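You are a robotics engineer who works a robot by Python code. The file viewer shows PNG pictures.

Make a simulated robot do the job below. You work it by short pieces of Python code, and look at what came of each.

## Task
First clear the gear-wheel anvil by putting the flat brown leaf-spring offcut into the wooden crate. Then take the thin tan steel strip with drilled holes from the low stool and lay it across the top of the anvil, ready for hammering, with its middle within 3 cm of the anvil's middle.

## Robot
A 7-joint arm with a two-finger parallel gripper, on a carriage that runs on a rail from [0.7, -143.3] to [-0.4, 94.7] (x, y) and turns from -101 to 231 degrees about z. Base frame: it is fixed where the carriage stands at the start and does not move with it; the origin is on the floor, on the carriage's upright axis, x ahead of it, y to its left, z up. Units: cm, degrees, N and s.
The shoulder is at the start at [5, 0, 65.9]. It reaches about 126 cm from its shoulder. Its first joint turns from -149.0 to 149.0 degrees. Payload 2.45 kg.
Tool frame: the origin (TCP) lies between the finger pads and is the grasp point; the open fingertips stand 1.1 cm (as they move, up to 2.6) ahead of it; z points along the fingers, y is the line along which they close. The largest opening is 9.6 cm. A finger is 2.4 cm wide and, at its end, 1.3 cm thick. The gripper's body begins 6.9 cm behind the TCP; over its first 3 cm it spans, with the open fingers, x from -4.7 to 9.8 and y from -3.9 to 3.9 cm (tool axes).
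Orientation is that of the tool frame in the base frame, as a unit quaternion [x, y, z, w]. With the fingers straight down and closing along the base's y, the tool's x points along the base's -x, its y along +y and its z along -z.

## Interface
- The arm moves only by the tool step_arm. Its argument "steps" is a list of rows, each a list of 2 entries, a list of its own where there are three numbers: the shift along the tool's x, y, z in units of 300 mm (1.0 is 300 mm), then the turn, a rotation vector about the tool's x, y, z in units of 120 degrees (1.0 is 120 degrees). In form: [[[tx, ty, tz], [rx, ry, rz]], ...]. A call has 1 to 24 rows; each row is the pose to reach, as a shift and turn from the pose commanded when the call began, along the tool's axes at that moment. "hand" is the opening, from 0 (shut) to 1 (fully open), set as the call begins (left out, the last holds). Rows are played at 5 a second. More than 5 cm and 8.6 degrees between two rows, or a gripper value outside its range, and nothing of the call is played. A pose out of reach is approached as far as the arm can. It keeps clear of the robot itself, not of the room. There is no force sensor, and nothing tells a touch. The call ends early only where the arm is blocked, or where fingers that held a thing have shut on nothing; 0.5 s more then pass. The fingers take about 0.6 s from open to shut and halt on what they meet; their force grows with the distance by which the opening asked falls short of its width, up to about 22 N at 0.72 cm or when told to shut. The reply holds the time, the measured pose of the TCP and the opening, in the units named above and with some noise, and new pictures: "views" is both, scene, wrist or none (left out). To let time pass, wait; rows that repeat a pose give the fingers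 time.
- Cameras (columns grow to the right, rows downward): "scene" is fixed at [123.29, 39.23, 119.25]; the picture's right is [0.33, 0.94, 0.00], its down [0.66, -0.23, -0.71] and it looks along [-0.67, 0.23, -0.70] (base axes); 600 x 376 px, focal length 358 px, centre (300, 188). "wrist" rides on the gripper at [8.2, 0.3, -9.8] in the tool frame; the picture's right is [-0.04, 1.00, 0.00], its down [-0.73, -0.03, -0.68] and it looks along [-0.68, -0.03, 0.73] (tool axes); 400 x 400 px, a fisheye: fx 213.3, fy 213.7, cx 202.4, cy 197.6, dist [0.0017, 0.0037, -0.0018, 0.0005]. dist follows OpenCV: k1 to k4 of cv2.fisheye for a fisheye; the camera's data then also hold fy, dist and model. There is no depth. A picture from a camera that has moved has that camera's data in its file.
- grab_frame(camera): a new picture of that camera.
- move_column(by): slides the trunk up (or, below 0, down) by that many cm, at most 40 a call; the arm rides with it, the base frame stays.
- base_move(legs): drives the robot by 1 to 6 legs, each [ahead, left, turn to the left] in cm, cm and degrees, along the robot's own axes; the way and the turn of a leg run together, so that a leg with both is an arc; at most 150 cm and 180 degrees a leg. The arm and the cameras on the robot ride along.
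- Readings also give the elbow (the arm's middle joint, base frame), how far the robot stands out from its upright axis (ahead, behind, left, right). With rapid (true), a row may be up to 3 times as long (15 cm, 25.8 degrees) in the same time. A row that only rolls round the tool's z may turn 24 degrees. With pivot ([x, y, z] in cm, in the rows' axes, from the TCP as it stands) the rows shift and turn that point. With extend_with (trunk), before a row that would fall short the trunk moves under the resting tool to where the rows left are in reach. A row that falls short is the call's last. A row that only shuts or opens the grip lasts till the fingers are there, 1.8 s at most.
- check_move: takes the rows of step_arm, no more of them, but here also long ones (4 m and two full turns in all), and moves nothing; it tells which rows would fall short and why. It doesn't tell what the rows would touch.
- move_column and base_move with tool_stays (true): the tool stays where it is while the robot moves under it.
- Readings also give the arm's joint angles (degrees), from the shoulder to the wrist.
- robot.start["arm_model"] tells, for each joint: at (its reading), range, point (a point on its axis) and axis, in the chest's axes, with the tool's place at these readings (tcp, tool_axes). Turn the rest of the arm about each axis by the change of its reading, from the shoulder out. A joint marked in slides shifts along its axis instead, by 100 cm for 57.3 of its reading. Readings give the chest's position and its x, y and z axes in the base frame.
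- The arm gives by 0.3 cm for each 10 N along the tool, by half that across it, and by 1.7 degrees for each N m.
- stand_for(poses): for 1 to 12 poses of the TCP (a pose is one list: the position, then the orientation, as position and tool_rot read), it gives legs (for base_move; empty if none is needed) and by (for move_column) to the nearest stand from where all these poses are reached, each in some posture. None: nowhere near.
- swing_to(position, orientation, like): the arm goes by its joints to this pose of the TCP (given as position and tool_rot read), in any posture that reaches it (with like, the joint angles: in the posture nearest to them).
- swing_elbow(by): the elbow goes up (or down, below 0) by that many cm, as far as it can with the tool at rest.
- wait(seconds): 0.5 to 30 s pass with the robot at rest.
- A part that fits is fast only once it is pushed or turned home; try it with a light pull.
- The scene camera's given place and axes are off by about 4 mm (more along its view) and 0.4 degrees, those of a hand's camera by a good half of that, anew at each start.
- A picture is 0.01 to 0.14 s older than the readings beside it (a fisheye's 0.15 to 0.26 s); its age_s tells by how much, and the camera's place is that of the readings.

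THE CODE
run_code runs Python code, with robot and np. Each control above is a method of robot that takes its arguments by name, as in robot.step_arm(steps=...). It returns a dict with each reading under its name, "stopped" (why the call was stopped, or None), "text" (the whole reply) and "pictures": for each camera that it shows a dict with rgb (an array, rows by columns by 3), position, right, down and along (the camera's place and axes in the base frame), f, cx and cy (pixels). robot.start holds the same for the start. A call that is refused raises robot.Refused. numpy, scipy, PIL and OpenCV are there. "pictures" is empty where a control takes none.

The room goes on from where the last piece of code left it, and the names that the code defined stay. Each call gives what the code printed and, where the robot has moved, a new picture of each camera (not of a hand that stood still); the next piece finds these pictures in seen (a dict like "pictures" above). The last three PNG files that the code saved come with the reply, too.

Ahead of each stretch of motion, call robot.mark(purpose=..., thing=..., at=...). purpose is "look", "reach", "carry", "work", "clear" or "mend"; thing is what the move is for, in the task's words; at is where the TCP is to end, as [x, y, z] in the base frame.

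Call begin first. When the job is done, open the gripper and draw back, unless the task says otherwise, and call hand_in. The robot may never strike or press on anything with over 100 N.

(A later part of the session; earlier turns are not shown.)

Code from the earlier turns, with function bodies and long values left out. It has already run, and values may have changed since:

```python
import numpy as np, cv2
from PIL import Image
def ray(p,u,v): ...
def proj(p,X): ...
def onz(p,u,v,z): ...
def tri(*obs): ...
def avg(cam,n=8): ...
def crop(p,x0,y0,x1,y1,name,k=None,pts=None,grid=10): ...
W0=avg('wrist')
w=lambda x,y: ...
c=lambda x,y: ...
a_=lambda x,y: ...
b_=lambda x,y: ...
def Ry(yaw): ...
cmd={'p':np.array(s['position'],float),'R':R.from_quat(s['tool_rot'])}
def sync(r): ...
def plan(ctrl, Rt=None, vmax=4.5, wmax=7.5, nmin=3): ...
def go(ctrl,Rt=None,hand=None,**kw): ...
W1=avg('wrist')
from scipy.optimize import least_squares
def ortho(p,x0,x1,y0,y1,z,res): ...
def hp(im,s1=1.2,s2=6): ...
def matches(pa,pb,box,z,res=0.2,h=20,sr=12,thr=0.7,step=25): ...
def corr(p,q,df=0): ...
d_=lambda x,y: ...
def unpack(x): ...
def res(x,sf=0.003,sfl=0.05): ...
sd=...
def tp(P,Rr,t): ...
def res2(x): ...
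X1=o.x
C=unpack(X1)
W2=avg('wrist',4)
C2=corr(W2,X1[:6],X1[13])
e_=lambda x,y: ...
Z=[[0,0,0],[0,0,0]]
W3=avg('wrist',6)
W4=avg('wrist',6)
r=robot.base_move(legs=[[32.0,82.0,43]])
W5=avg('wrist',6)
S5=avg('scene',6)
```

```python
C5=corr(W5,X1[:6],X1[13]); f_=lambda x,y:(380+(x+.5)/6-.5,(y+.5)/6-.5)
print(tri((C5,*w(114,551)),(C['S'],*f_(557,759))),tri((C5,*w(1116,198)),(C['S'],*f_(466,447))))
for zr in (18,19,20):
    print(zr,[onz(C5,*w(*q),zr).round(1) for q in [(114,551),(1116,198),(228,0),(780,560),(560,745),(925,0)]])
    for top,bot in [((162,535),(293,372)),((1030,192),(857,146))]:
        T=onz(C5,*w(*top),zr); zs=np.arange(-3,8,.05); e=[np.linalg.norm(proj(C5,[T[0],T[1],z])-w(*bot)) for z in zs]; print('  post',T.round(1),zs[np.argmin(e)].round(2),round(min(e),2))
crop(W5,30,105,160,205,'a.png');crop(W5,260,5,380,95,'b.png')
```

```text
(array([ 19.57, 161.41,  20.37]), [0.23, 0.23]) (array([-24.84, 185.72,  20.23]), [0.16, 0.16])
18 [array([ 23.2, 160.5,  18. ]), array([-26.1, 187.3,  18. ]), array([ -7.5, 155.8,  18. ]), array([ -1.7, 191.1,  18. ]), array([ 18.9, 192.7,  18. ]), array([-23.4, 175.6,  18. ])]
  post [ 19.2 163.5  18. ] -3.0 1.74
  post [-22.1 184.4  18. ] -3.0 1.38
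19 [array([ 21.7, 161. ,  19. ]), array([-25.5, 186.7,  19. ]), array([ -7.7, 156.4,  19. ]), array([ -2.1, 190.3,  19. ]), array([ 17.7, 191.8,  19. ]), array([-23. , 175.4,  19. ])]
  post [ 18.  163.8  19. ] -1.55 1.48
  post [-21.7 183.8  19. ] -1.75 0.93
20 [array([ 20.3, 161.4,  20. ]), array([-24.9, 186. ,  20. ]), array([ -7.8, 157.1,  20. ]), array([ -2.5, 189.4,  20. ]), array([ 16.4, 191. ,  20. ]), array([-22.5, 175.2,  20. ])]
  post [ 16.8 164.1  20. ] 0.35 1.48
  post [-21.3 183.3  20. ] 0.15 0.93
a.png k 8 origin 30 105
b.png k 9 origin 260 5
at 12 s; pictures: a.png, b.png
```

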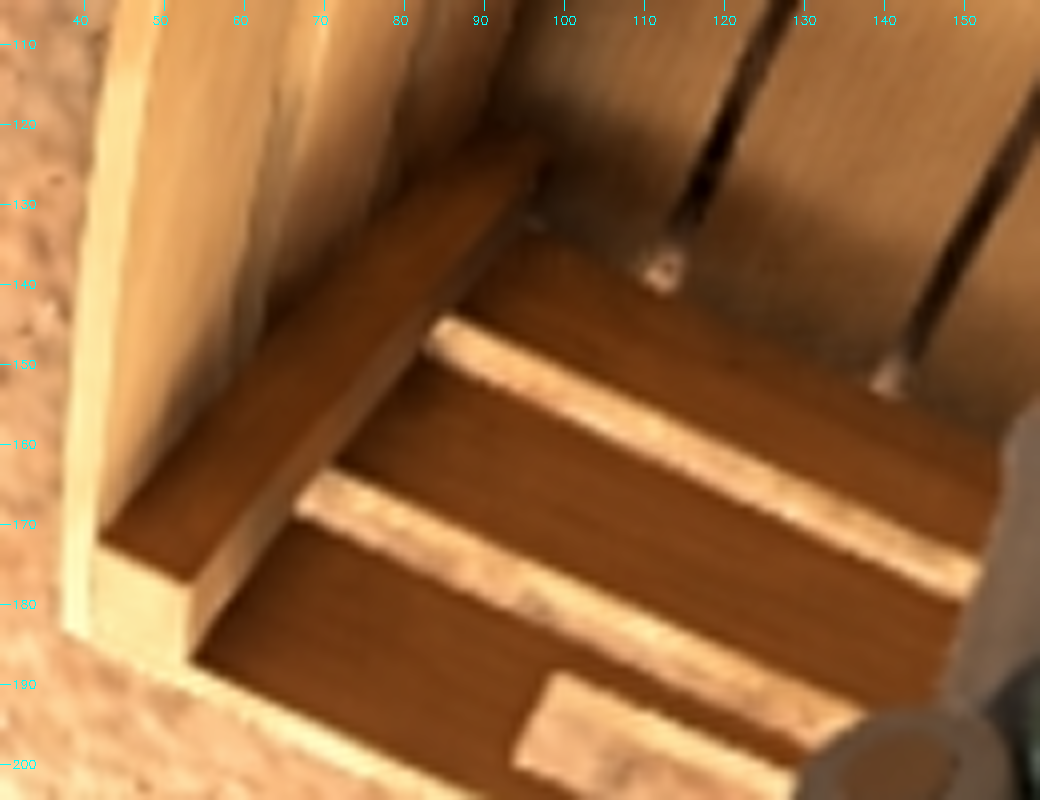

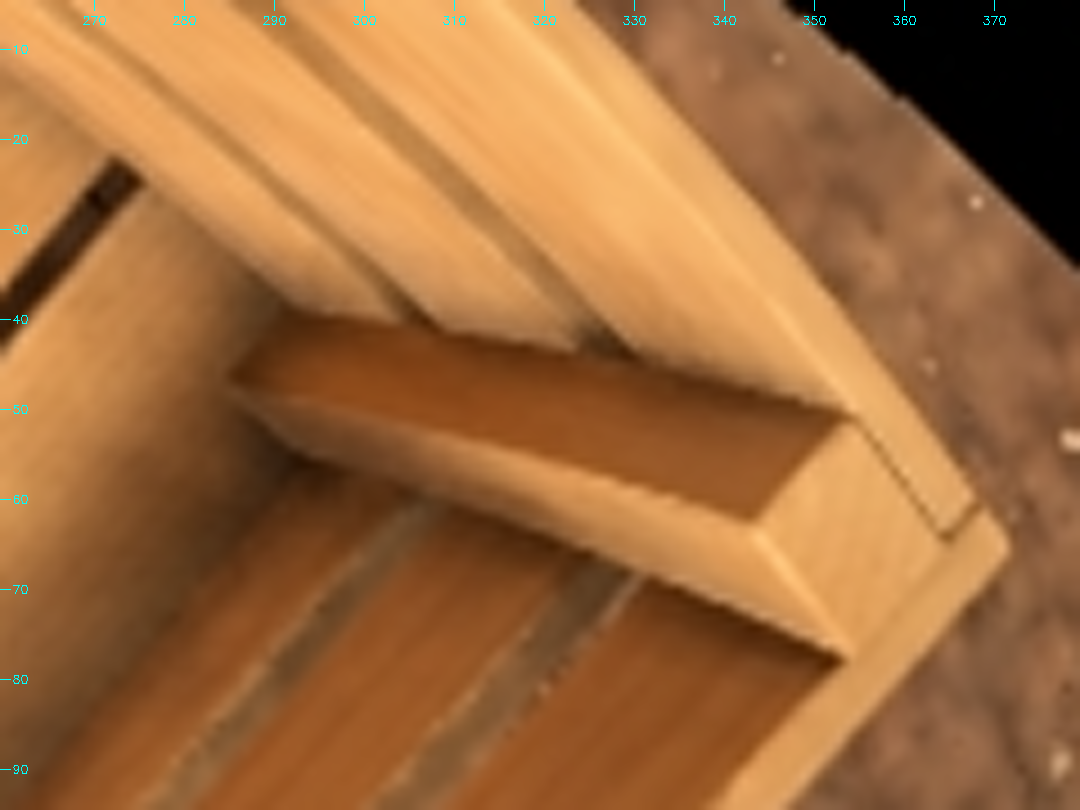

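```python
robot.mark(purpose='carry',thing='flat brown leaf-spring offcut',at=[-3,174.5,3.6])
ctrl=[(-3,174.5,27),(-3,174.5,18),(-3,174.5,7)]
print(robot.check_move(steps=plan(ctrl[:2]+[(-3,174.5,2.5)],Ry(43.15))[0])['text'])
r=go(ctrl,Ry(43.15),vmax=4)
W6=avg('wrist',6); crop(W6,0,0,400,400,'a.png',k=3,grid=20)
```

```text
would fall short: row 7, 8, 9 (row 7: the arm would meet the robot's body; short by 2.0 cm and 0.0 degrees; the last pose is in reach with the trunk moved by -10.0 cm; with extend_with the robot looks for a place from which the rows are in reach)
9 rows; cmd [ -3.  174.5   7. ]
time_s: 14.3
position: [-3.06, 174.52, 9.01]
tool_rot: [-0.368, 0.93, 0.0, 0.0]
width: 3.36
joint angles: [-51.1, 67.5, 13.6, 12.7, 0.0, -67.5, 51.1]
elbow: [-2.04, 165.1, 34.35]
out of reach, approached as far as the arm can: row 8 (row 8: the arm would meet the robot's body; short by 0.6 cm and 0.0 degrees)
joints allow a turn about the tool's z of: [120.0, -220.0]
trunk travel left (down, up): [-16.4, 54.6]
robot x, y, heading: [-0.69, 86.16, 42.9]
stands out: [63.5, 179.6, 71.2, 192.0]
chest position: [-0.31, 86.5, 65.76]
chest axes: [[0.7297, 0.6838, -0.0001], [-0.6838, 0.7297, -0.0001], [0.0, 0.0002, 1.0]]
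a.png k 3 origin 0 0
at 14 s; pictures: scene, wrist, a.png
```

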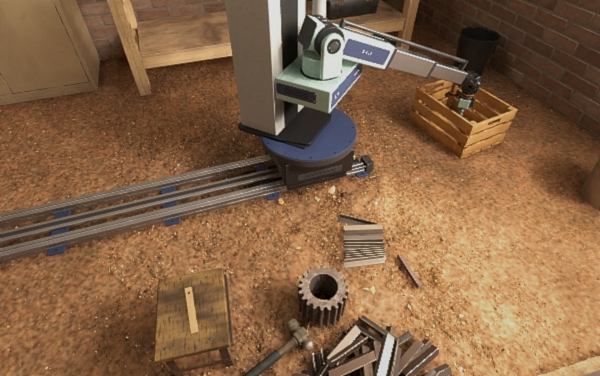

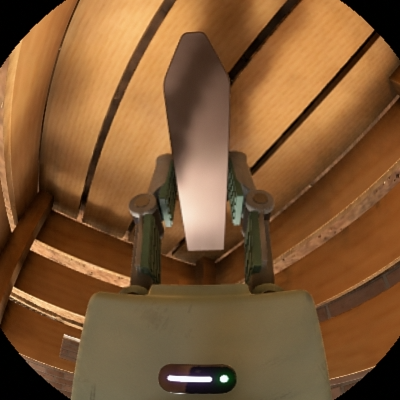

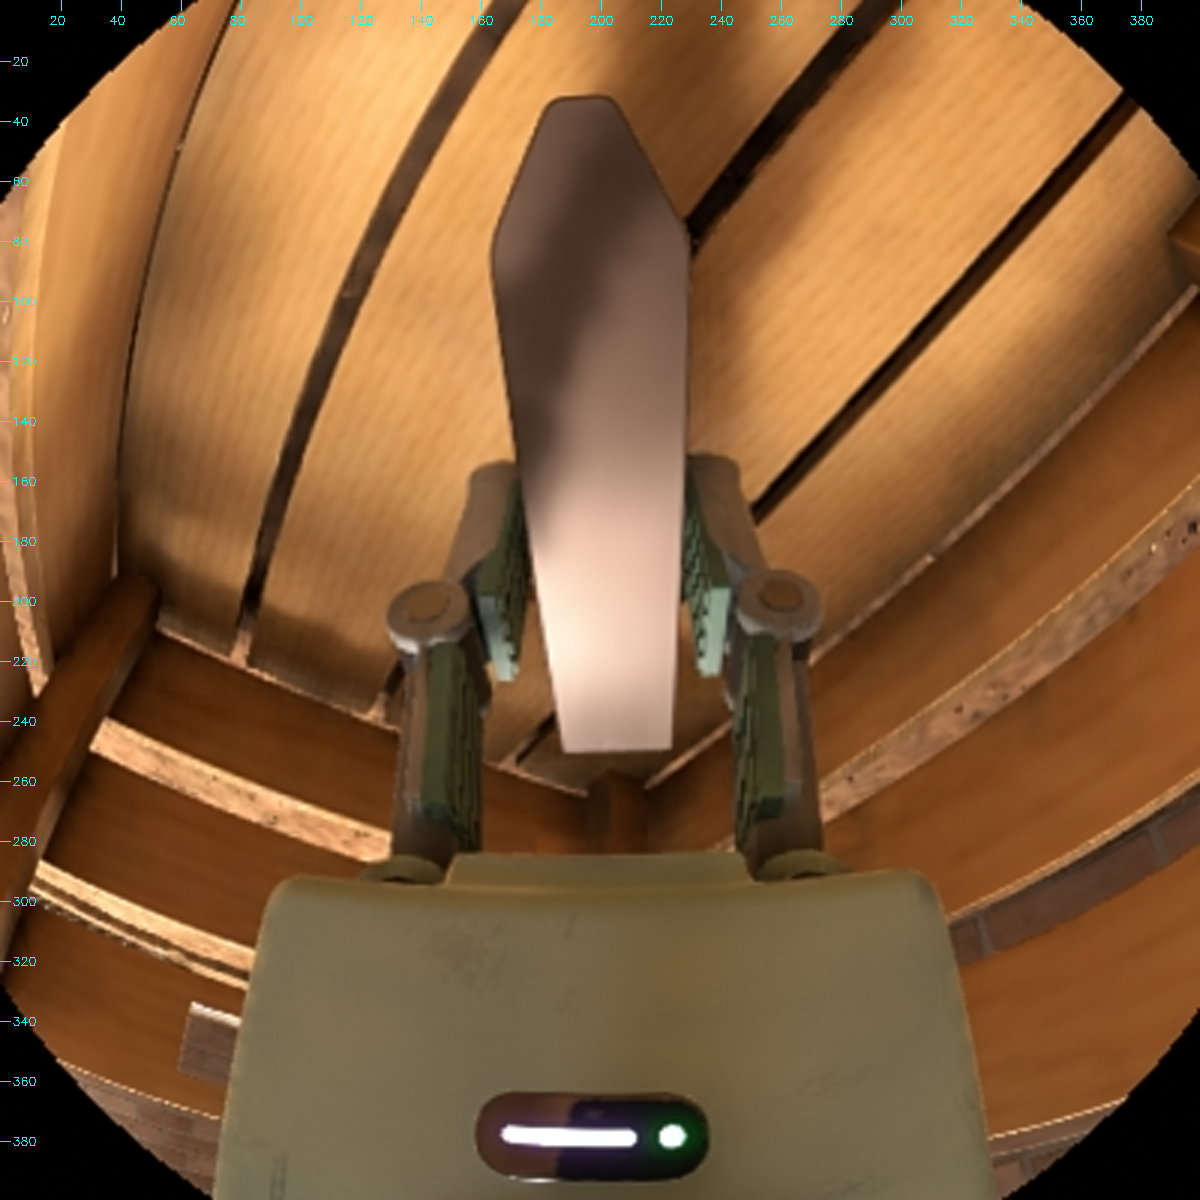

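```python
print(r['stopped']); sync(r)
C6=corr(W6,X1[:6],X1[13])
print(tri((C5,*w(857,146)),(C6,*w(1169,235))),tri((C5,*w(293,372)),(C6,*w(160,592))))
for z in np.arange(-1,3,.25):
    A=ortho(C5,-22,16,160,188,z,.1);B=ortho(C6,-22,16,160,188,z,.1)
    mk=np.ones((400,400,3),np.uint8)*255; cv2.fillPoly(mk,[np.array([[175,25],[210,25],[237,75],[237,145],[255,148],[282,195],[282,400],[122,400],[122,195],[150,148],[162,148],[157,75]])],(0,0,0))
    yy,xx=np.mgrid[:400,:400]; mk[np.hypot(xx-202,yy-198)>235]=0
    m=(ortho(dict(C5,rgb=mk),-22,16,160,188,z,.1)[...,0]>250)&(ortho(dict(C6,rgb=mk),-22,16,160,188,z,.1)[...,0]>250)
    m=cv2.erode(m.astype(np.uint8),np.ones((13,13)))>0
    print(z,np.corrcoef(hp(A)[m],hp(B)[m])[0,1].round(3))
Image.fromarray(np.hstack([ortho(k,-26,20,155,192,.75,.07) for k in (C5,C6)])).save('a.png')
```

```text
None
(array([-20.9 , 182.96,   1.46]), [0.1, 0.1]) (array([ 16.11, 164.15,   1.2 ]), [0.23, 0.23])
-1.0 0.356
-0.75 0.318
-0.5 0.299
-0.25 0.314
0.0 0.361
0.25 0.437
0.5 0.526
0.75 0.62
1.0 0.704
1.25 0.766
1.5 0.787
1.75 0.75
2.0 0.663
2.25 0.539
2.5 0.398
2.75 0.264
at 14 s; pictures: a.png
```

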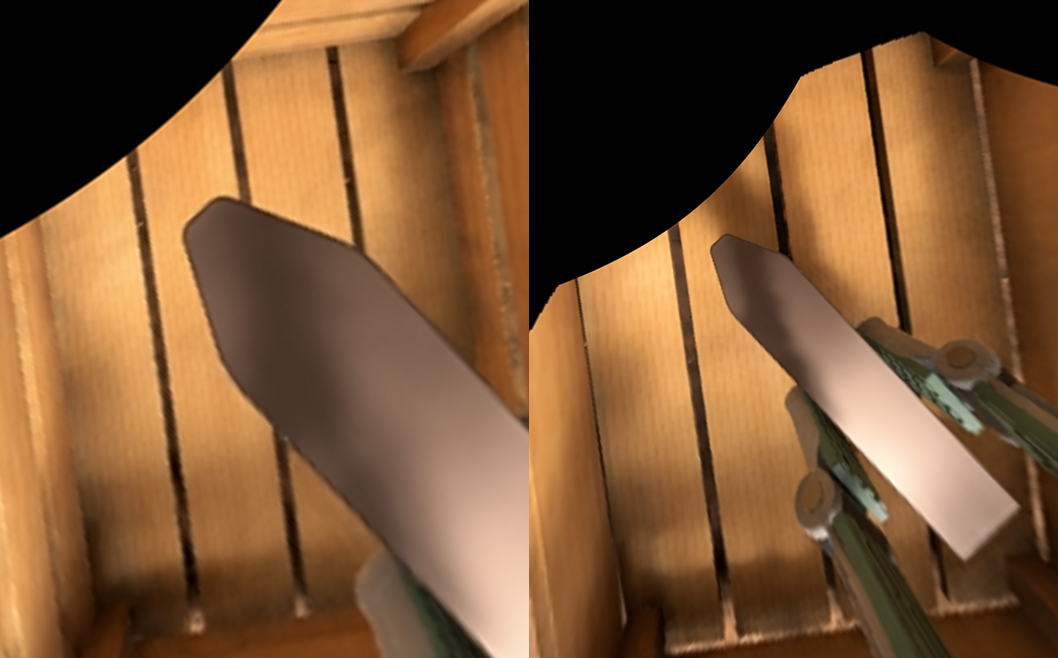

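```python
robot.mark(purpose='carry',thing='flat brown leaf-spring offcut',at=[-3,174.5,4.1])
r=robot.move_column(by=-4.9); print(r['text']); sync(r)
W7=avg('wrist',4);S7=avg('scene',4); crop(S7,380,30,560,170,'a.png')
if r['stopped'] is None and r['position'][2]<4.6:
    robot.mark(purpose='clear',thing='flat brown leaf-spring offcut',at=[-3,174.5,4.1])
    r=robot.step_arm(steps=[Z],hand=0.55); print(r['text'])
```

```text
time_s: 15.6
position: [-3.07, 174.54, 4.2]
tool_rot: [-0.368, 0.93, 0.0, 0.0]
width: 3.36
joint angles: [-51.1, 67.6, 13.5, 12.7, 0.0, -67.6, 51.1]
elbow: [-2.1, 164.86, 29.6]
trunk travel left (down, up): [-11.5, 59.5]
robot x, y, heading: [-0.69, 86.16, 42.9]
stands out: [63.5, 179.6, 71.2, 192.0]
chest position: [-0.33, 86.47, 60.78]
chest axes: [[0.7297, 0.6838, -0.0001], [-0.6838, 0.7297, -0.0001], [0.0, 0.0002, 1.0]]
a.png k 6 origin 380 30
time_s: 16.3
position: [-3.07, 174.54, 4.21]
tool_rot: [-0.368, 0.93, 0.0, 0.0]
width: 5.32
joint angles: [-51.1, 67.6, 13.5, 12.7, 0.0, -67.6, 51.1]
elbow: [-2.1, 164.86, 29.6]
joints allow a turn about the tool's z of: [120.0, -220.0]
trunk travel left (down, up): [-11.5, 59.5]
robot x, y, heading: [-0.69, 86.16, 42.9]
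stands out: [63.5, 179.6, 71.2, 192.0]
chest position: [-0.33, 86.46, 60.78]
chest axes: [[0.7297, 0.6838, 0.0], [-0.6838, 0.7297, 0.0], [0.0, 0.0, 1.0]]
at 16 s; pictures: scene, wrist, a.png
```

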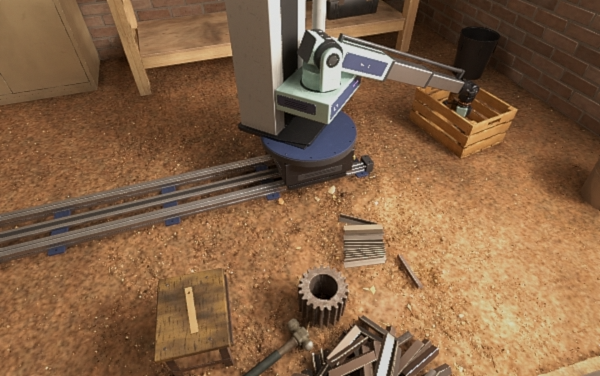

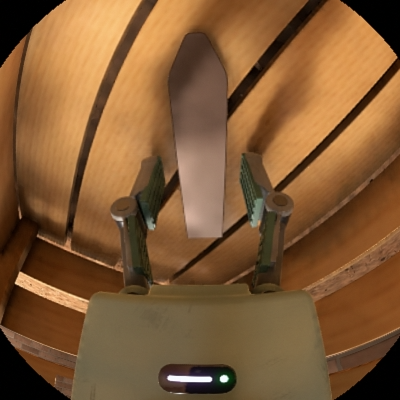

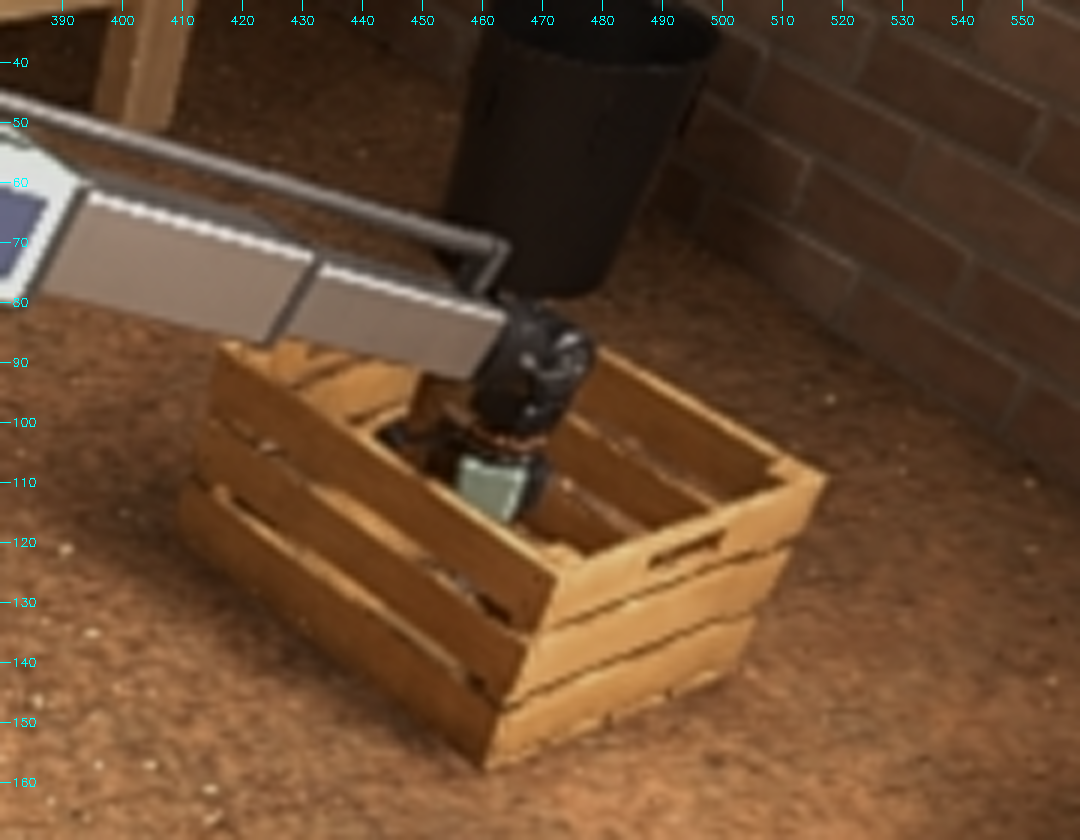

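```python
W8=avg('wrist',6)
robot.mark(purpose='clear',thing='flat brown leaf-spring offcut',at=[31,151,36])
ctrl=[(-3.07,174.54,26),(-3.07,174.54,36),(-3,174.5,38),(0,172.5,37),(31,151,36)]
rows,pts,_=plan(ctrl); print(pts.round(1)); ck=robot.check_move(steps=rows)['text']; print(ck)
if 'every row' in ck:
    r=go(ctrl)
```

```text
[[ -3.1 174.5   5.7]
 [ -3.1 174.5   8.6]
 [ -3.1 174.5  13. ]
 [ -3.1 174.5  17.4]
 [ -3.  174.5  21.8]
 [ -2.9 174.5  26.2]
 [ -2.6 174.2  30.6]
 [ -1.2 173.3  34.6]
 [  2.  171.   36.4]
 [  5.7 168.5  36.7]
 [  9.3 166.   36.7]
 [ 12.9 163.5  36.7]
 [ 16.5 161.   36.5]
 [ 20.1 158.5  36.4]
 [ 23.8 156.   36.3]
 [ 27.4 153.5  36.1]
 [ 29.8 151.8  36. ]
 [ 31.  151.   36. ]]
every row is in reach
18 rows; cmd [ 31. 151.  36.]
time_s: 20.4
position: [31.03, 150.93, 35.9]
tool_rot: [-0.368, 0.93, 0.0, 0.0]
width: 5.32
joint angles: [-22.4, 87.2, 6.4, 5.7, 0.0, -87.2, 22.3]
elbow: [27.18, 141.62, 58.12]
joints allow a turn about the tool's z of: [150.0, -190.0]
trunk travel left (down, up): [-11.5, 59.5]
robot x, y, heading: [-0.69, 86.16, 42.9]
stands out: [71.9, 179.6, 32.3, 192.0]
chest position: [-0.33, 86.46, 60.78]
chest axes: [[0.7296, 0.6838, 0.0], [-0.6838, 0.7296, 0.0], [0.0, 0.0, 1.0]]
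at 20 s; pictures: scene, wrist
```

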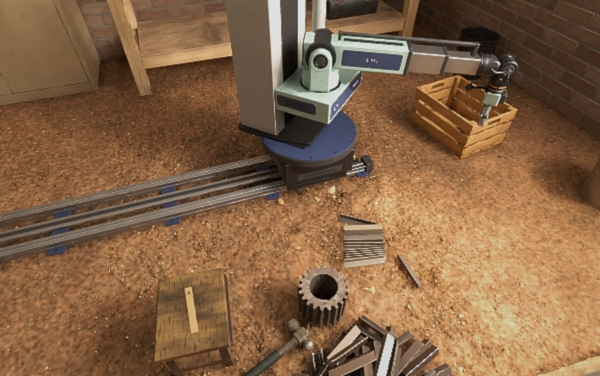

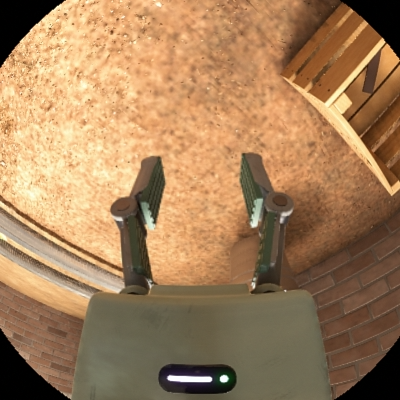

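```python
robot.mark(purpose='reach',thing='thin tan steel strip with drilled holes',at=[67,25.7,23.1])
r=robot.base_move(legs=[[-32.0,-82.0,-43]]); print(r['text']); sync(r); r9=r
W9=avg('wrist',8);S9=avg('scene',6); crop(W9,0,0,400,400,'a.png',k=3,grid=20)
```

```text
time_s: 25.1
position: [66.82, 26.13, 35.92]
tool_rot: [-0.004, 1.0, 0.0, 0.0]
width: 5.32
joint angles: [-22.4, 87.2, 6.4, 5.7, 0.0, -87.2, 22.4]
elbow: [57.72, 22.54, 58.08]
trunk travel left (down, up): [-11.3, 59.7]
robot x, y, heading: [-0.02, 0.18, 0.5]
stands out: [71.9, 26.7, 115.5, 164.5]
chest position: [-0.02, 0.23, 60.98]
chest axes: [[1.0, 0.0063, 0.0], [-0.0063, 1.0, 0.0], [0.0, 0.0, 1.0]]
cut short: leg 1
a.png k 3 origin 0 0
at 25 s; pictures: scene, wrist, a.png
```

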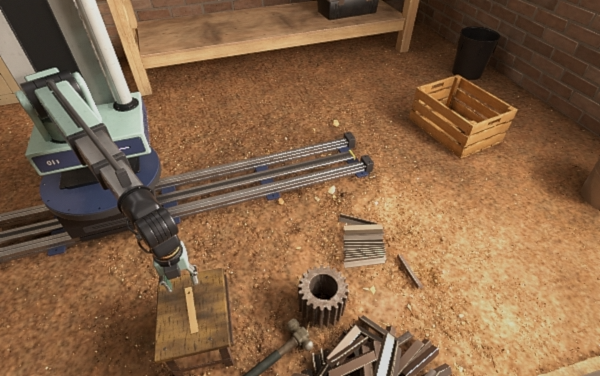

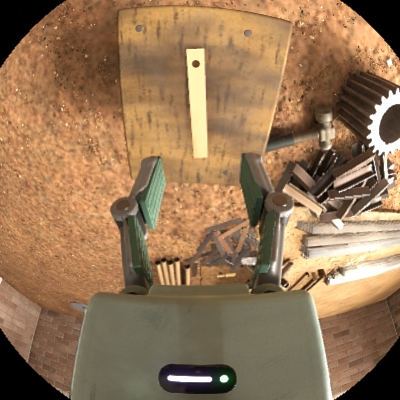

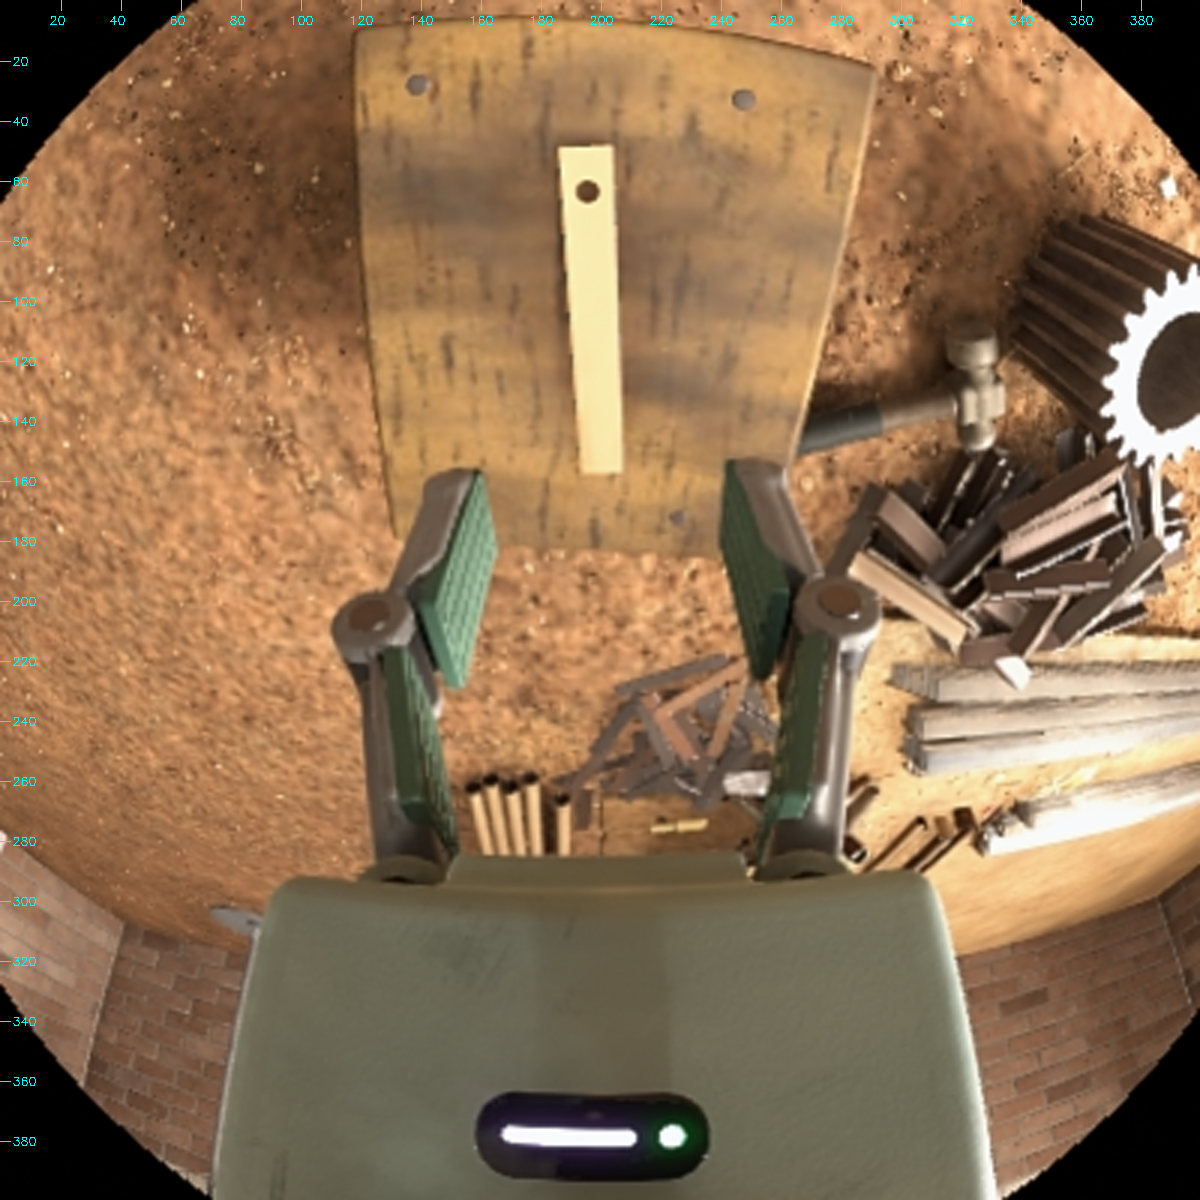

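```python
def striprect(Cc,z,box,res=.02,show=None):
    A=ortho(Cc,*box,z,res); g=cv2.GaussianBlur(A[...,1].astype(np.float32),(0,0),1)
    hi=np.percentile(g,93); lo=np.percentile(g,30); m=(g>(hi+lo)/2).astype(np.uint8)
    n,l,st,_=cv2.connectedComponentsWithStats(m); k=1+st[1:,4].argmax()
    cn=max(cv2.findContours((l==k).astype(np.uint8),cv2.RETR_EXTERNAL,cv2.CHAIN_APPROX_NONE)[0],key=len); f=np.zeros_like(m); cv2.drawContours(f,[cn],-1,1,-1)
    P=np.argwhere(f>0)*res+[box[0],box[2]]; ev,V=np.linalg.eigh(np.cov(P.T)); d=V[:,1]*np.sign(V[0,1])
    if show: cv2.drawContours(A,[cn],-1,(0,255,0),1); Image.fromarray(A).save(show)
    return P.mean(0).round(2),np.sqrt(12*ev).round(2),np.degrees(np.arctan2(d[1],d[0])).round(2)
C9=corr(W9,X1[:6],X1[13]);C0=corr(W0,X1[:6],X1[13])
print(W9['position'])
for z in (20,20.7,21.4): print(z,striprect(C9,z,(57,77,22,29.5)),striprect(C0,z,(58,77,22,29.5)))
m,sz,yw=striprect(C9,20.7,(57,77,22,29.5))
assert abs(m[0]-67)<1 and abs(m[1]-25.7)<.6 and abs(yw)<2
r=go([(m[0],m[1],32),(m[0],m[1],29),(m[0],m[1],24.8)],Ry(yw),hand=0.38,vmax=3); r10=r
W10=avg('wrist',8); crop(W10,0,0,400,400,'a.png',k=3,grid=20); print(W10['position'])
```

```text
[58.56 26.45 45.69]
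20 (array([67.24, 25.44]), array([ 1.98, 14.89]), np.float64(0.18)) (array([67.17, 25.37]), array([ 2.  , 14.82]), np.float64(0.26))
20.7 (array([67.  , 25.47]), array([ 1.92, 14.49]), np.float64(0.18)) (array([67.05, 25.45]), array([ 1.95, 14.43]), np.float64(0.28))
21.4 (array([66.77, 25.5 ]), array([ 1.87, 14.08]), np.float64(0.18)) (array([66.92, 25.52]), array([ 1.89, 14.03]), np.float64(0.27))
6 rows; cmd [67.   25.47 24.8 ]
time_s: 26.7
position: [67.22, 25.45, 24.81]
tool_rot: [-0.004, 1.0, 0.0, 0.0]
width: 3.63
joint angles: [-21.8, 77.9, 6.8, 6.2, 0.0, -77.9, 21.8]
elbow: [57.82, 21.95, 48.62]
joints allow a turn about the tool's z of: [150.0, -190.0]
trunk travel left (down, up): [-11.3, 59.7]
robot x, y, heading: [-0.02, 0.15, 0.5]
stands out: [72.1, 26.7, 115.5, 164.5]
chest position: [-0.02, 0.2, 60.98]
chest axes: [[1.0, 0.0062, 0.0], [-0.0062, 1.0, 0.0], [0.0, 0.0, 1.0]]
a.png k 3 origin 0 0
[58.8  25.89 34.56]
at 27 s; pictures: scene, wrist, a.png
```

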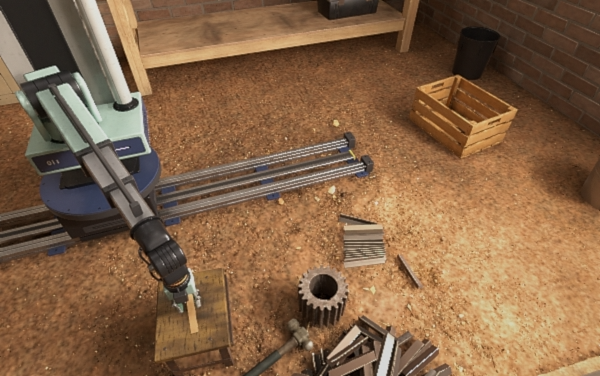

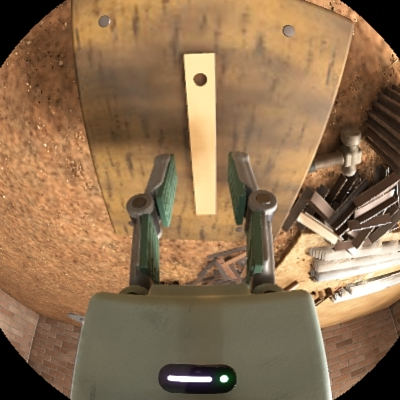

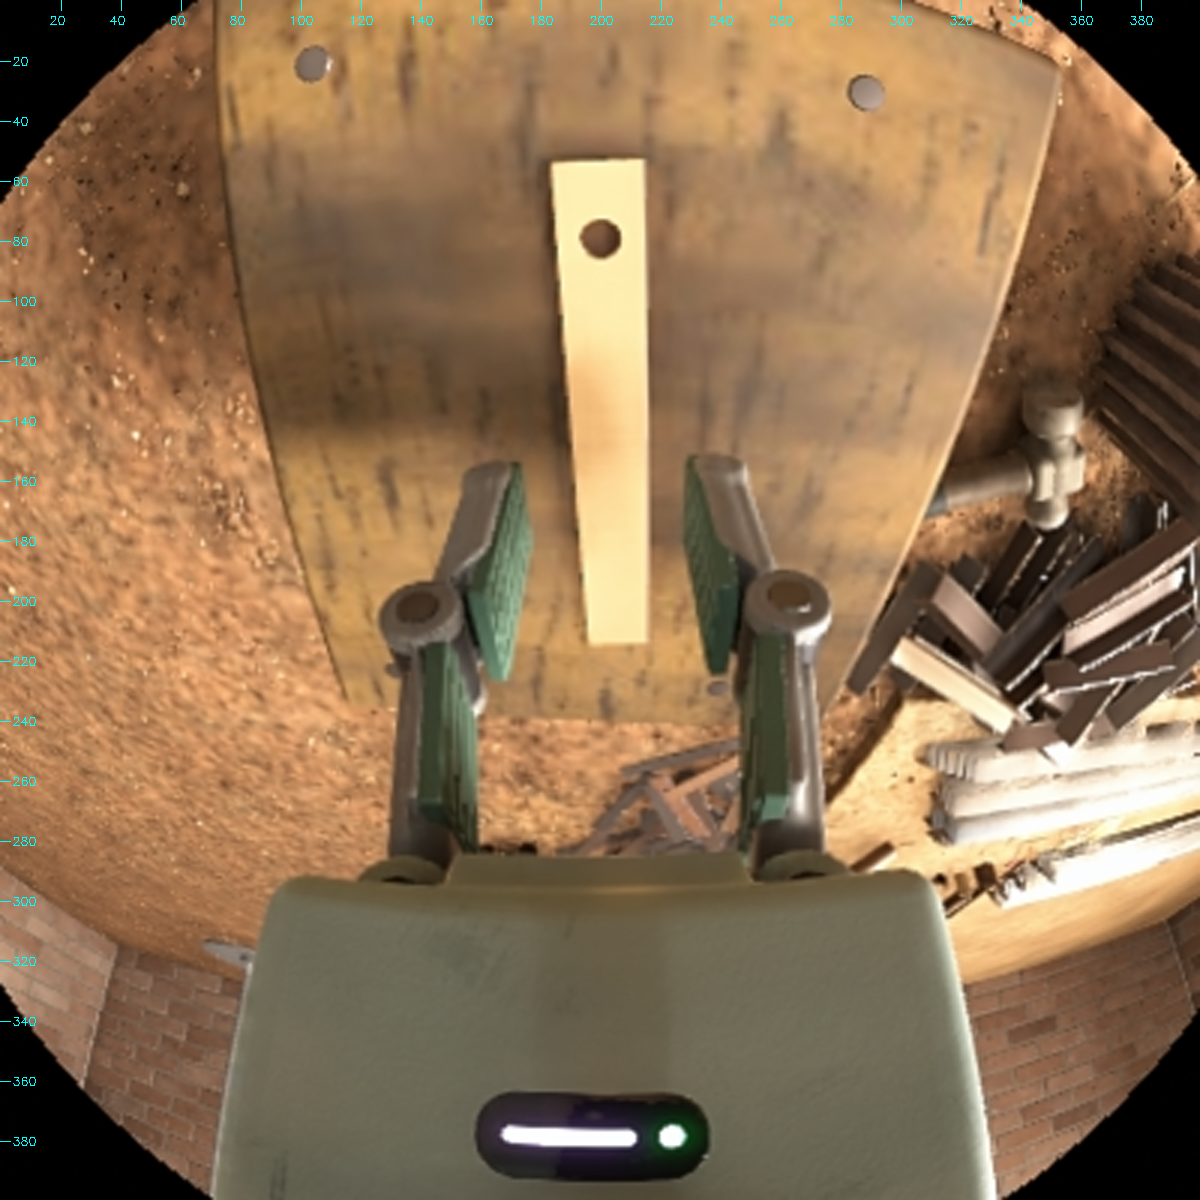

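```python
C10=corr(W10,X1[:6],X1[13])
def maskim(poly):
    mk=np.ones((400,400,3),np.uint8)*255
    for p in poly: cv2.fillPoly(mk,[np.array(p)],(0,0,0))
    mk[np.hypot(xx-202,yy-198)>235]=0; return mk
for z in (20.4,20.7,21.0,21.3): print(z,striprect(C9,z,(57,77,23.5,27.5)),striprect(C10,z,(57,77,23.5,27.5)))
for z in (20.4,):
    MM=matches(C9,C10,(54,80,13,38),z,res=0.05,h=24,sr=14,thr=0.75,step=24)
    MM=[m for m in MM if abs(m[2][1]-25.45)>2.6]
    Xa=np.array([m[2][:2] for m in MM]);D=np.array([m[3][:2] for m in MM]); mu=Xa.mean(0)
    f=lambda q:(q[0]*(Xa-mu)+q[1]*(Xa-mu)@[[0,1],[-1,0]]+q[2:]-D).ravel()
    o=least_squares(f,np.zeros(4),loss='soft_l1',f_scale=.02); sc_=1+o.x[0]
    h9=C9['position'][2]-z;h10=C10['position'][2]-z
    d=(sc_-1)/(sc_/h10-1/h9); print(len(MM),o.x.round(4),np.median(abs(o.fun)).round(3),'stool z',z+d,'cam z',C10['position'][2])
crop(W10,140,130,265,235,'a.png')
```

```text
20.4 (array([67.09, 25.46]), array([ 1.94, 14.64]), np.float64(0.19)) (array([67.06, 25.54]), array([ 1.9 , 14.53]), np.float64(0.08))
20.7 (array([66.99, 25.47]), array([ 1.91, 14.46]), np.float64(0.19)) (array([66.88, 25.54]), array([ 1.86, 14.23]), np.float64(0.08))
21.0 (array([66.89, 25.48]), array([ 1.89, 14.29]), np.float64(0.19)) (array([66.7 , 25.55]), array([ 1.82, 13.92]), np.float64(0.06))
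21.3 (array([66.79, 25.49]), array([ 1.87, 14.11]), np.float64(0.19)) (array([66.53, 25.55]), array([ 1.78, 13.61]), np.float64(0.06))
111 [-0.0249 -0.0018 -0.0821  0.0571] 0.009 stool z 19.5428585453931 cam z 34.63561451694783
a.png k 8 origin 140 130
at 27 s; pictures: a.png
```

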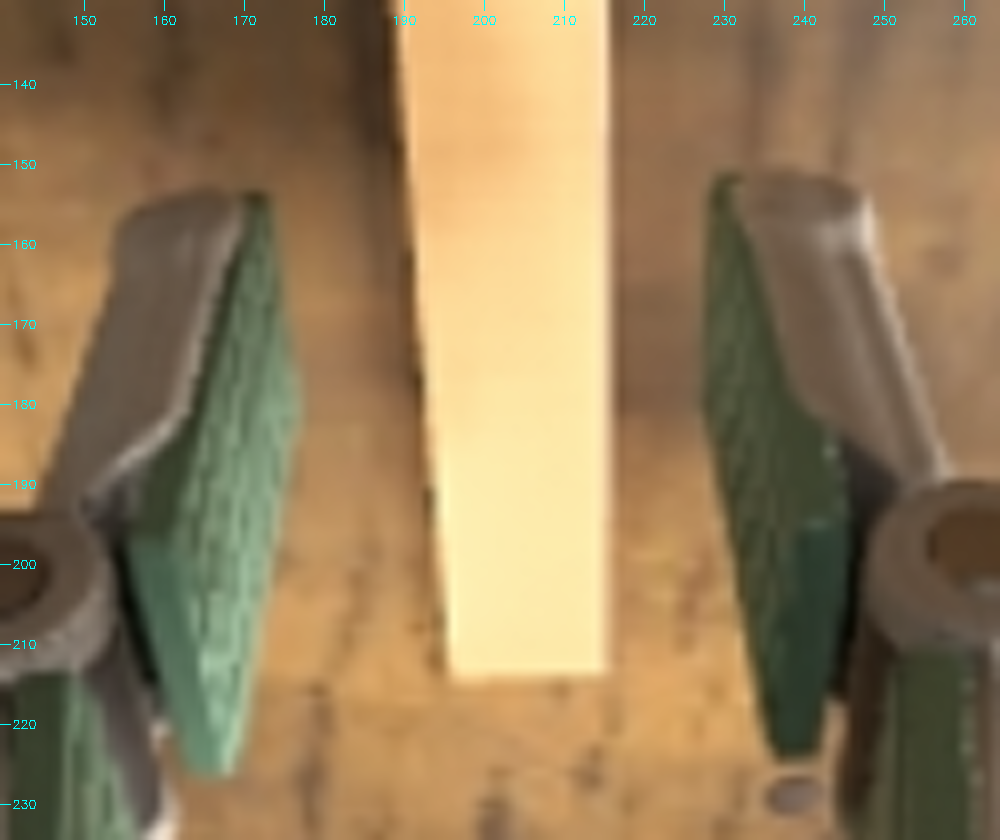

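```python
V={'W0':W0,'W1':W1,'W2':W2,'W4':W4,'W9':W9,'W10':W10,'S':S5}
VC={k:(corr(v,X1[:6],X1[13]) if k!='S' else corr(v,X1[6:12],X1[12])) for k,v in V.items()}
names=list(V); OB=[]
import itertools
def onfloor(X):
    x,y=X[:2]
    return (x<79 and y<100) or (y<32 and x<118) or (y<48 and x<103)
for a,b in itertools.combinations(names,2):
    mm=[m for m in matches(VC[a],VC[b],(35,125,-20,110),-0.7,thr=0.8,sr=6,step=18,h=16) if onfloor(m[2])]
    OB+=[(a,b,m[0],m[1],0) for m in mm]; n2=0
    if a in('W0','W9','W10') and b in('W9','W10','S'):
        m2=[m for m in matches(VC[a],VC[b],(54,80,13,38),19.65,res=0.08,h=18,sr=8,thr=0.82,step=22) if abs(m[2][1]-25.45)>2.9 and 17<m[2][1]<33.5]
        OB+=[(a,b,m[0],m[1],1) for m in m2]; n2=len(m2)
    print(a,b,len(mm),n2,end='; ')
def rays(p,U):
    fy=p.get('fy',p['f']); x=(U[:,0]-p['cx'])/p['f']; y=(U[:,1]-p['cy'])/fy
    if p.get('model')=='fisheye':
        td=np.hypot(x,y);k=p['dist'];t=td
        for _ in range(6): t=td/(1+k[0]*t**2+k[1]*t**4+k[2]*t**6+k[3]*t**8)
        d=np.c_[x/td*np.sin(t),y/td*np.sin(t),np.cos(t)]
    else: d=np.c_[x,y,np.ones(len(x))]
    return d@np.array([p['right'],p['down'],p['along']])
def onzs(p,U,z):
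    d=rays(p,U); return p['position']+d*((z-p['position'][2])/d[:,2])[:,None]
G={}
for a,b,ua,ub,t in OB: G.setdefault((a,b,t),[]).append(np.r_[ua,ub])
G={k:np.array(v) for k,v in G.items()}
def un3(x):
    Cc={'S':corr(S5,x[6:12],x[12])}
    for i,k in enumerate(names[:-1]):
        Cc[k]=corr(V[k],x[:6]+x[18+6*i:24+6*i],x[13]); Cc[k]['cx']+=x[16];Cc[k]['cy']+=x[17]
    return Cc
def res3(x):
    Cc=un3(x);r=[]
    for (a,b,t),U in G.items(): r.append(((proj(Cc[b],onzs(Cc[a],U[:,:2],x[14+t]))-U[:,2:])/.25).ravel())
    r+=[x[:6]/[.2,.2,.3,.25,.25,.25],x[6:12]/[.4,.4,.7,.4,.4,.4],x[12:14]/.005,x[16:18]/1,x[18:]/np.tile([.08]*3+[.15]*3,6)]
    return np.concatenate(r)
x=np.zeros(54);x[:14]=X1[:14];x[14:16]=[-.7,19.65]
o=least_squares(res3,x,loss='cauchy',f_scale=2.5); X3=o.x; sd=np.sqrt(np.diag(np.linalg.inv(o.jac.T@o.jac)))
print();print(np.median(abs(o.fun)),X3[:18].round(3),sd[14:16]);print(X3[18:].reshape(-1,6).round(2))
CC=un3(X3); print('cam10 above stool',CC['W10']['position'][2]-X3[15])
for z in (19.7,20,20.3): print(z,[striprect(CC[k],z,(58,77,23.5,27.5))[:2] for k in('W0','W9','W10')])
```

```text
Traceback (most recent call last):
  File "code23", line 10, in <module>
    mm=[m for m in matches(VC[a],VC[b],(35,125,-20,110),-0.7,thr=0.8,sr=6,step=18,h=16) if onfloor(m[2])]
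                   ~~~~~~~^^^^^^^^^^^^^^^^^^^^^^^^^^^^^^^^^^^^^^^^^^^^^^^^^^^^^^^^^^^^^
  File "code6", line 16, in matches
    if A[i-h-8:i+h+8,j-h-8:j+h+8].astype(int).sum(2).min()<15 or B[i-h-sr:i+h+sr,j-h-sr:j+h+sr].astype(int).sum(2).min()<15: continue
       ~~~~~~~~~~~~~~~~~~~~~~~~~~~~~~~~~~~~~~~~~~~~~~~~~^^
ValueError: zero-size array to reduction operation minimum which has no identity
at 27 s; pictures: none, as the robot has not moved
```

```python
g_=lambda x0,y0,k:(lambda x,y:(x0+(x+.5)/k-.5,y0+(y+.5)/k-.5))
A0,B0,C1,E2,E10=g_(85,155,11),g_(255,150,11),g_(120,140,8),g_(120,80,6),g_(140,130,8)
# (width, side, x sign, tip?, pixel)
F=[(9.62,-1,1,1,A0(437,162)),(9.62,-1,-1,1,A0(543,468)),(9.62,-1,1,0,A0(178,712)),(9.62,-1,-1,0,A0(340,1014)),
(9.62,1,1,1,B0(262,150)),(9.62,1,-1,1,B0(195,450)),(9.62,1,1,0,B0(540,712)),(9.62,1,-1,0,B0(397,1014)),
(5.98,-1,1,1,C1(280,143)),(5.98,-1,-1,1,C1(327,362)),(5.98,-1,1,0,C1(150,505)),(5.98,-1,-1,0,C1(232,730)),
(5.98,1,1,1,C1(1020,118)),(5.98,1,-1,1,C1(998,335)),(5.98,1,1,0,C1(1155,472)),(5.98,1,-1,0,C1(1093,702)),
(5.0,-1,1,1,E2(260,460)),(5.0,-1,-1,1,E2(292,620)),(5.0,-1,1,0,E2(170,720)),(5.0,-1,-1,0,E2(224,895)),
(5.0,1,1,1,E2(717,437)),(5.0,1,-1,1,E2(704,600)),(5.0,1,1,0,E2(810,700)),(5.0,1,-1,0,E2(772,878)),
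(3.63,-1,1,1,E10(268,192)),(3.63,-1,-1,1,E10(301,410)),(3.63,-1,1,0,E10(168,538)),(3.63,-1,-1,0,E10(232,775)),
(3.63,1,1,1,E10(712,175)),(3.63,1,-1,1,E10(702,395)),(3.63,1,1,0,E10(801,523)),(3.63,1,-1,0,E10(772,759))]
base=dict(W0); base['position']=np.zeros(3)
wi={9.62:0,5.98:1,5.0:2,3.63:3}
def rf(q):
    cam=corr(base,np.r_[0,0,0,q[:3]],X3[13]); cam['cx']+=X3[16];cam['cy']+=X3[17]; r=[]
    for wd,sy,sx,tip,px in F:
        r+=list(proj(cam,[q[3]-sx*q[5],q[4]+sy*(wd/2+q[6]+(0 if tip else q[12])),-(q[8+wi[wd]]-(0 if tip else q[7]))])-px)
    return np.r_[np.array(r)/.4,(q[:3]-X3[3:6])/.15]
o=least_squares(rf,[0,0,0,8.2,-.3,1.2,0,3.7,10.9,12,12.1,12.3,0]); sd=np.sqrt(np.diag(np.linalg.inv(o.jac.T@o.jac)))
print(o.x.round(2),sd.round(2),np.std(o.fun))
```

```text
Traceback (most recent call last):
  File "code24", line 20, in <module>
    o=least_squares(rf,[0,0,0,8.2,-.3,1.2,0,3.7,10.9,12,12.1,12.3,0]); sd=np.sqrt(np.diag(np.linalg.inv(o.jac.T@o.jac)))
  File "code24", line 16, in rf
    cam=corr(base,np.r_[0,0,0,q[:3]],X3[13]); cam['cx']+=X3[16];cam['cy']+=X3[17]; r=[]
                                     ^^
NameError: name 'X3' is not defined
at 27 s; pictures: none, as the robot has not moved
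```

```python
OB=[]
for a,b in itertools.combinations(names,2):
    mm=[m for m in matches(VC[a],VC[b],(35,125,-20,110),-0.7,thr=0.8,sr=8,step=18,h=16) if onfloor(m[2])]
    OB+=[(a,b,m[0],m[1],0) for m in mm]; n2=0
    if a in('W0','W9','W10') and b in('W9','W10','S'):
        m2=[m for m in matches(VC[a],VC[b],(54,80,13,38),19.65,res=0.08,h=18,sr=8,thr=0.82,step=22) if abs(m[2][1]-25.45)>2.9 and 17<m[2][1]<33.5]
        OB+=[(a,b,m[0],m[1],1) for m in m2]; n2=len(m2)
    print(a,b,len(mm),n2,end='; ')
def rays(p,U):
    fy=p.get('fy',p['f']); x=(U[:,0]-p['cx'])/p['f']; y=(U[:,1]-p['cy'])/fy
    if p.get('model')=='fisheye':
        td=np.hypot(x,y);k=p['dist'];t=td
        for _ in range(6): t=td/(1+k[0]*t**2+k[1]*t**4+k[2]*t**6+k[3]*t**8)
        d=np.c_[x/td*np.sin(t),y/td*np.sin(t),np.cos(t)]
    else: d=np.c_[x,y,np.ones(len(x))]
    return d@np.array([p['right'],p['down'],p['along']])
def onzs(p,U,z):
    d=rays(p,U); return p['position']+d*((z-p['position'][2])/d[:,2])[:,None]
G={}
for a,b,ua,ub,t in OB: G.setdefault((a,b,t),[]).append(np.r_[ua,ub])
G={k:np.array(v) for k,v in G.items()}
def un3(x):
    Cc={'S':corr(S5,x[6:12],x[12])}
    for i,k in enumerate(names[:-1]):
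        Cc[k]=corr(V[k],x[:6]+x[18+6*i:24+6*i],x[13]); Cc[k]['cx']+=x[16];Cc[k]['cy']+=x[17]
    return Cc
def res3(x):
    Cc=un3(x);r=[]
    for (a,b,t),U in G.items(): r.append(((proj(Cc[b],onzs(Cc[a],U[:,:2],x[14+t]))-U[:,2:])/.25).ravel())
    r+=[x[:6]/[.2,.2,.3,.25,.25,.25],x[6:12]/[.4,.4,.7,.4,.4,.4],x[12:14]/.005,x[16:18]/1,x[18:]/np.tile([.08]*3+[.15]*3,6)]
    return np.concatenate(r)
x=np.zeros(54);x[:14]=X1[:14];x[14:16]=[-.7,19.65]
o=least_squares(res3,x,loss='cauchy',f_scale=2.5); X3=o.x; sd=np.sqrt(np.diag(np.linalg.pinv(o.jac.T@o.jac)))
print();print(np.median(abs(o.fun)),X3[:18].round(3),sd[14:16]);print(X3[18:].reshape(-1,6).round(2))
CC=un3(X3); print('cam10 above stool',CC['W10']['position'][2]-X3[15])
for z in (19.7,20,20.3): print(z,[striprect(CC[k],z,(58,77,23.5,27.5))[:2] for k in('W0','W9','W10')])
o=least_squares(rf,[0,0,0,8.2,-.3,1.2,0,3.7,10.9,12,12.1,12.3,0]); sd=np.sqrt(np.diag(np.linalg.inv(o.jac.T@o.jac)))
print(o.x.round(2),sd.round(2),np.std(o.fun))
```

```text
W0 W1 55 0; W0 W2 33 0; W0 W4 56 0; W0 W9 124 51; W0 W10 70 28; W0 S 16 62; W1 W2 89 0; W1 W4 142 0; W1 W9 34 0; W1 W10 17 0; W1 S 35 0; W2 W4 89 0; W2 W9 18 0; W2 W10 6 0; W2 S 9 0; W4 W9 41 0; W4 W10 12 0; W4 S 60 0; W9 W10 86 35; W9 S 29 60; W10 S 2 32; 
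0.3183037388409389 [-9.6000e-02 -1.6000e-02 -1.2100e-01 -4.1400e-01 -1.5000e-02 -1.0800e-01
  5.1600e-01  1.2800e-01  1.1400e-01 -6.8200e-01 -9.7000e-02 -3.4000e-02
  2.0000e-03  1.0000e-03 -4.2100e-01  1.9834e+01 -4.1300e-01  1.0330e+00] [0.24876773 0.23737583]
[[ 0.07  0.01 -0.03 -0.1  -0.02  0.06]
 [ 0.    0.19 -0.24  0.07 -0.06 -0.05]
 [ 0.02 -0.13  0.02 -0.04  0.03 -0.06]
 [-0.01  0.03  0.15 -0.02  0.04  0.04]
 [-0.03 -0.07  0.06 -0.03  0.    0.04]
 [-0.07  0.01 -0.04  0.01 -0.   -0.07]]
cam10 above stool 14.842592683752006
19.7 [(array([67.23, 25.47]), array([ 2.01, 15.01])), (array([67.27, 25.48]), array([ 1.99, 15.01])), (array([67.42, 25.49]), array([ 2. , 15.3]))]
20 [(array([67.18, 25.5 ]), array([ 1.99, 14.83])), (array([67.16, 25.49]), array([ 1.96, 14.84])), (array([67.25, 25.5 ]), array([ 1.96, 14.99]))]
20.3 [(array([67.12, 25.53]), array([ 1.97, 14.67])), (array([67.06, 25.5 ]), array([ 1.94, 14.67])), (array([67.07, 25.5 ]), array([ 1.92, 14.69]))]
[-0.51 -0.08  0.25  8.42 -0.39  1.16  0.03  4.26 10.71 11.87 12.05 12.21
  0.16] [0.14 0.11 0.06 0.04 0.03 0.01 0.02 0.03 0.06 0.06 0.06 0.07 0.01] 1.0372332765546712
at 27 s; pictures: none, as the robot has not moved
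```

```python
print(CC['W10']['position']+[8.42,-.39+.06,0])
tgt=cmd['p']+[-0.1,0,-2.45]
robot.mark(purpose='reach',thing='thin tan steel strip with drilled holes',at=tgt.round(2).tolist())
r=go([tgt],vmax=1.3)
W11=avg('wrist',8); crop(W11,140,120,265,235,'a.png')
def cw(p):
    o=corr(p,X3[:6],X3[13]);o['cx']+=X3[16];o['cy']+=X3[17];return o
def above_stool(p):
    Cc=cw(p); z=X3[15]
    m2=[m for m in matches(CC['W10'],Cc,(53,80,13,38),z,res=0.05,h=22,sr=10,thr=0.85,step=22) if abs(m[2][1]-25.45)>2.5 and 17<m[2][1]<33.5]
    Xw=np.array([m[2] for m in m2]);U=np.array([m[1] for m in m2])
    o=least_squares(lambda q:(proj(corr(Cc,q),Xw)-U).ravel(),np.zeros(6),loss='cauchy',f_scale=.4); Cn=corr(Cc,o.x)
    print(len(m2),o.x.round(2),np.median(abs(o.fun)).round(2),'cam above stool',(Cn['position'][2]-z).round(3)); return Cn
C11=above_stool(W11)
for z in (20,20.2,20.4): print(z,[striprect(k,z,(58,77,24.1,26.9)) for k in(CC['W10'],C11)])
```

```text
[67.09692497 25.39841153 34.67619526]
3 rows; cmd [66.9  25.47 22.35]
time_s: 27.6
position: [67.03, 25.44, 22.53]
tool_rot: [-0.004, 1.0, 0.0, 0.0]
width: 3.63
joint angles: [-21.8, 76.1, 6.9, 6.3, 0.0, -76.1, 21.8]
elbow: [58.1, 21.75, 46.72]
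joints allow a turn about the tool's z of: [150.0, -190.0]
trunk travel left (down, up): [-11.3, 59.7]
robot x, y, heading: [-0.02, 0.15, 0.5]
stands out: [72.0, 26.7, 115.5, 164.5]
chest position: [-0.04, 0.2, 60.99]
chest axes: [[1.0, 0.0062, 0.0004], [-0.0062, 1.0, 0.0001], [-0.0004, -0.0001, 1.0]]
a.png k 8 origin 140 120
94 [-0.05  0.15 -0.05  0.04 -0.06  0.05] 0.05 cam above stool 12.634
20 [(array([67.23, 25.52]), array([ 1.92, 15.21]), np.float64(0.26)), (array([71.35, 25.5 ]), array([1.95, 6.74]), np.float64(0.53))]
20.2 [(array([67.11, 25.52]), array([ 1.89, 14.96]), np.float64(0.27)), (array([71.14, 25.5 ]), array([1.91, 6.65]), np.float64(0.51))]
20.4 [(array([66.97, 25.51]), array([ 1.88, 14.59]), np.float64(0.31)), (array([70.94, 25.5 ]), array([1.88, 6.55]), np.float64(0.5))]
at 28 s; pictures: scene, wrist, a.png
```

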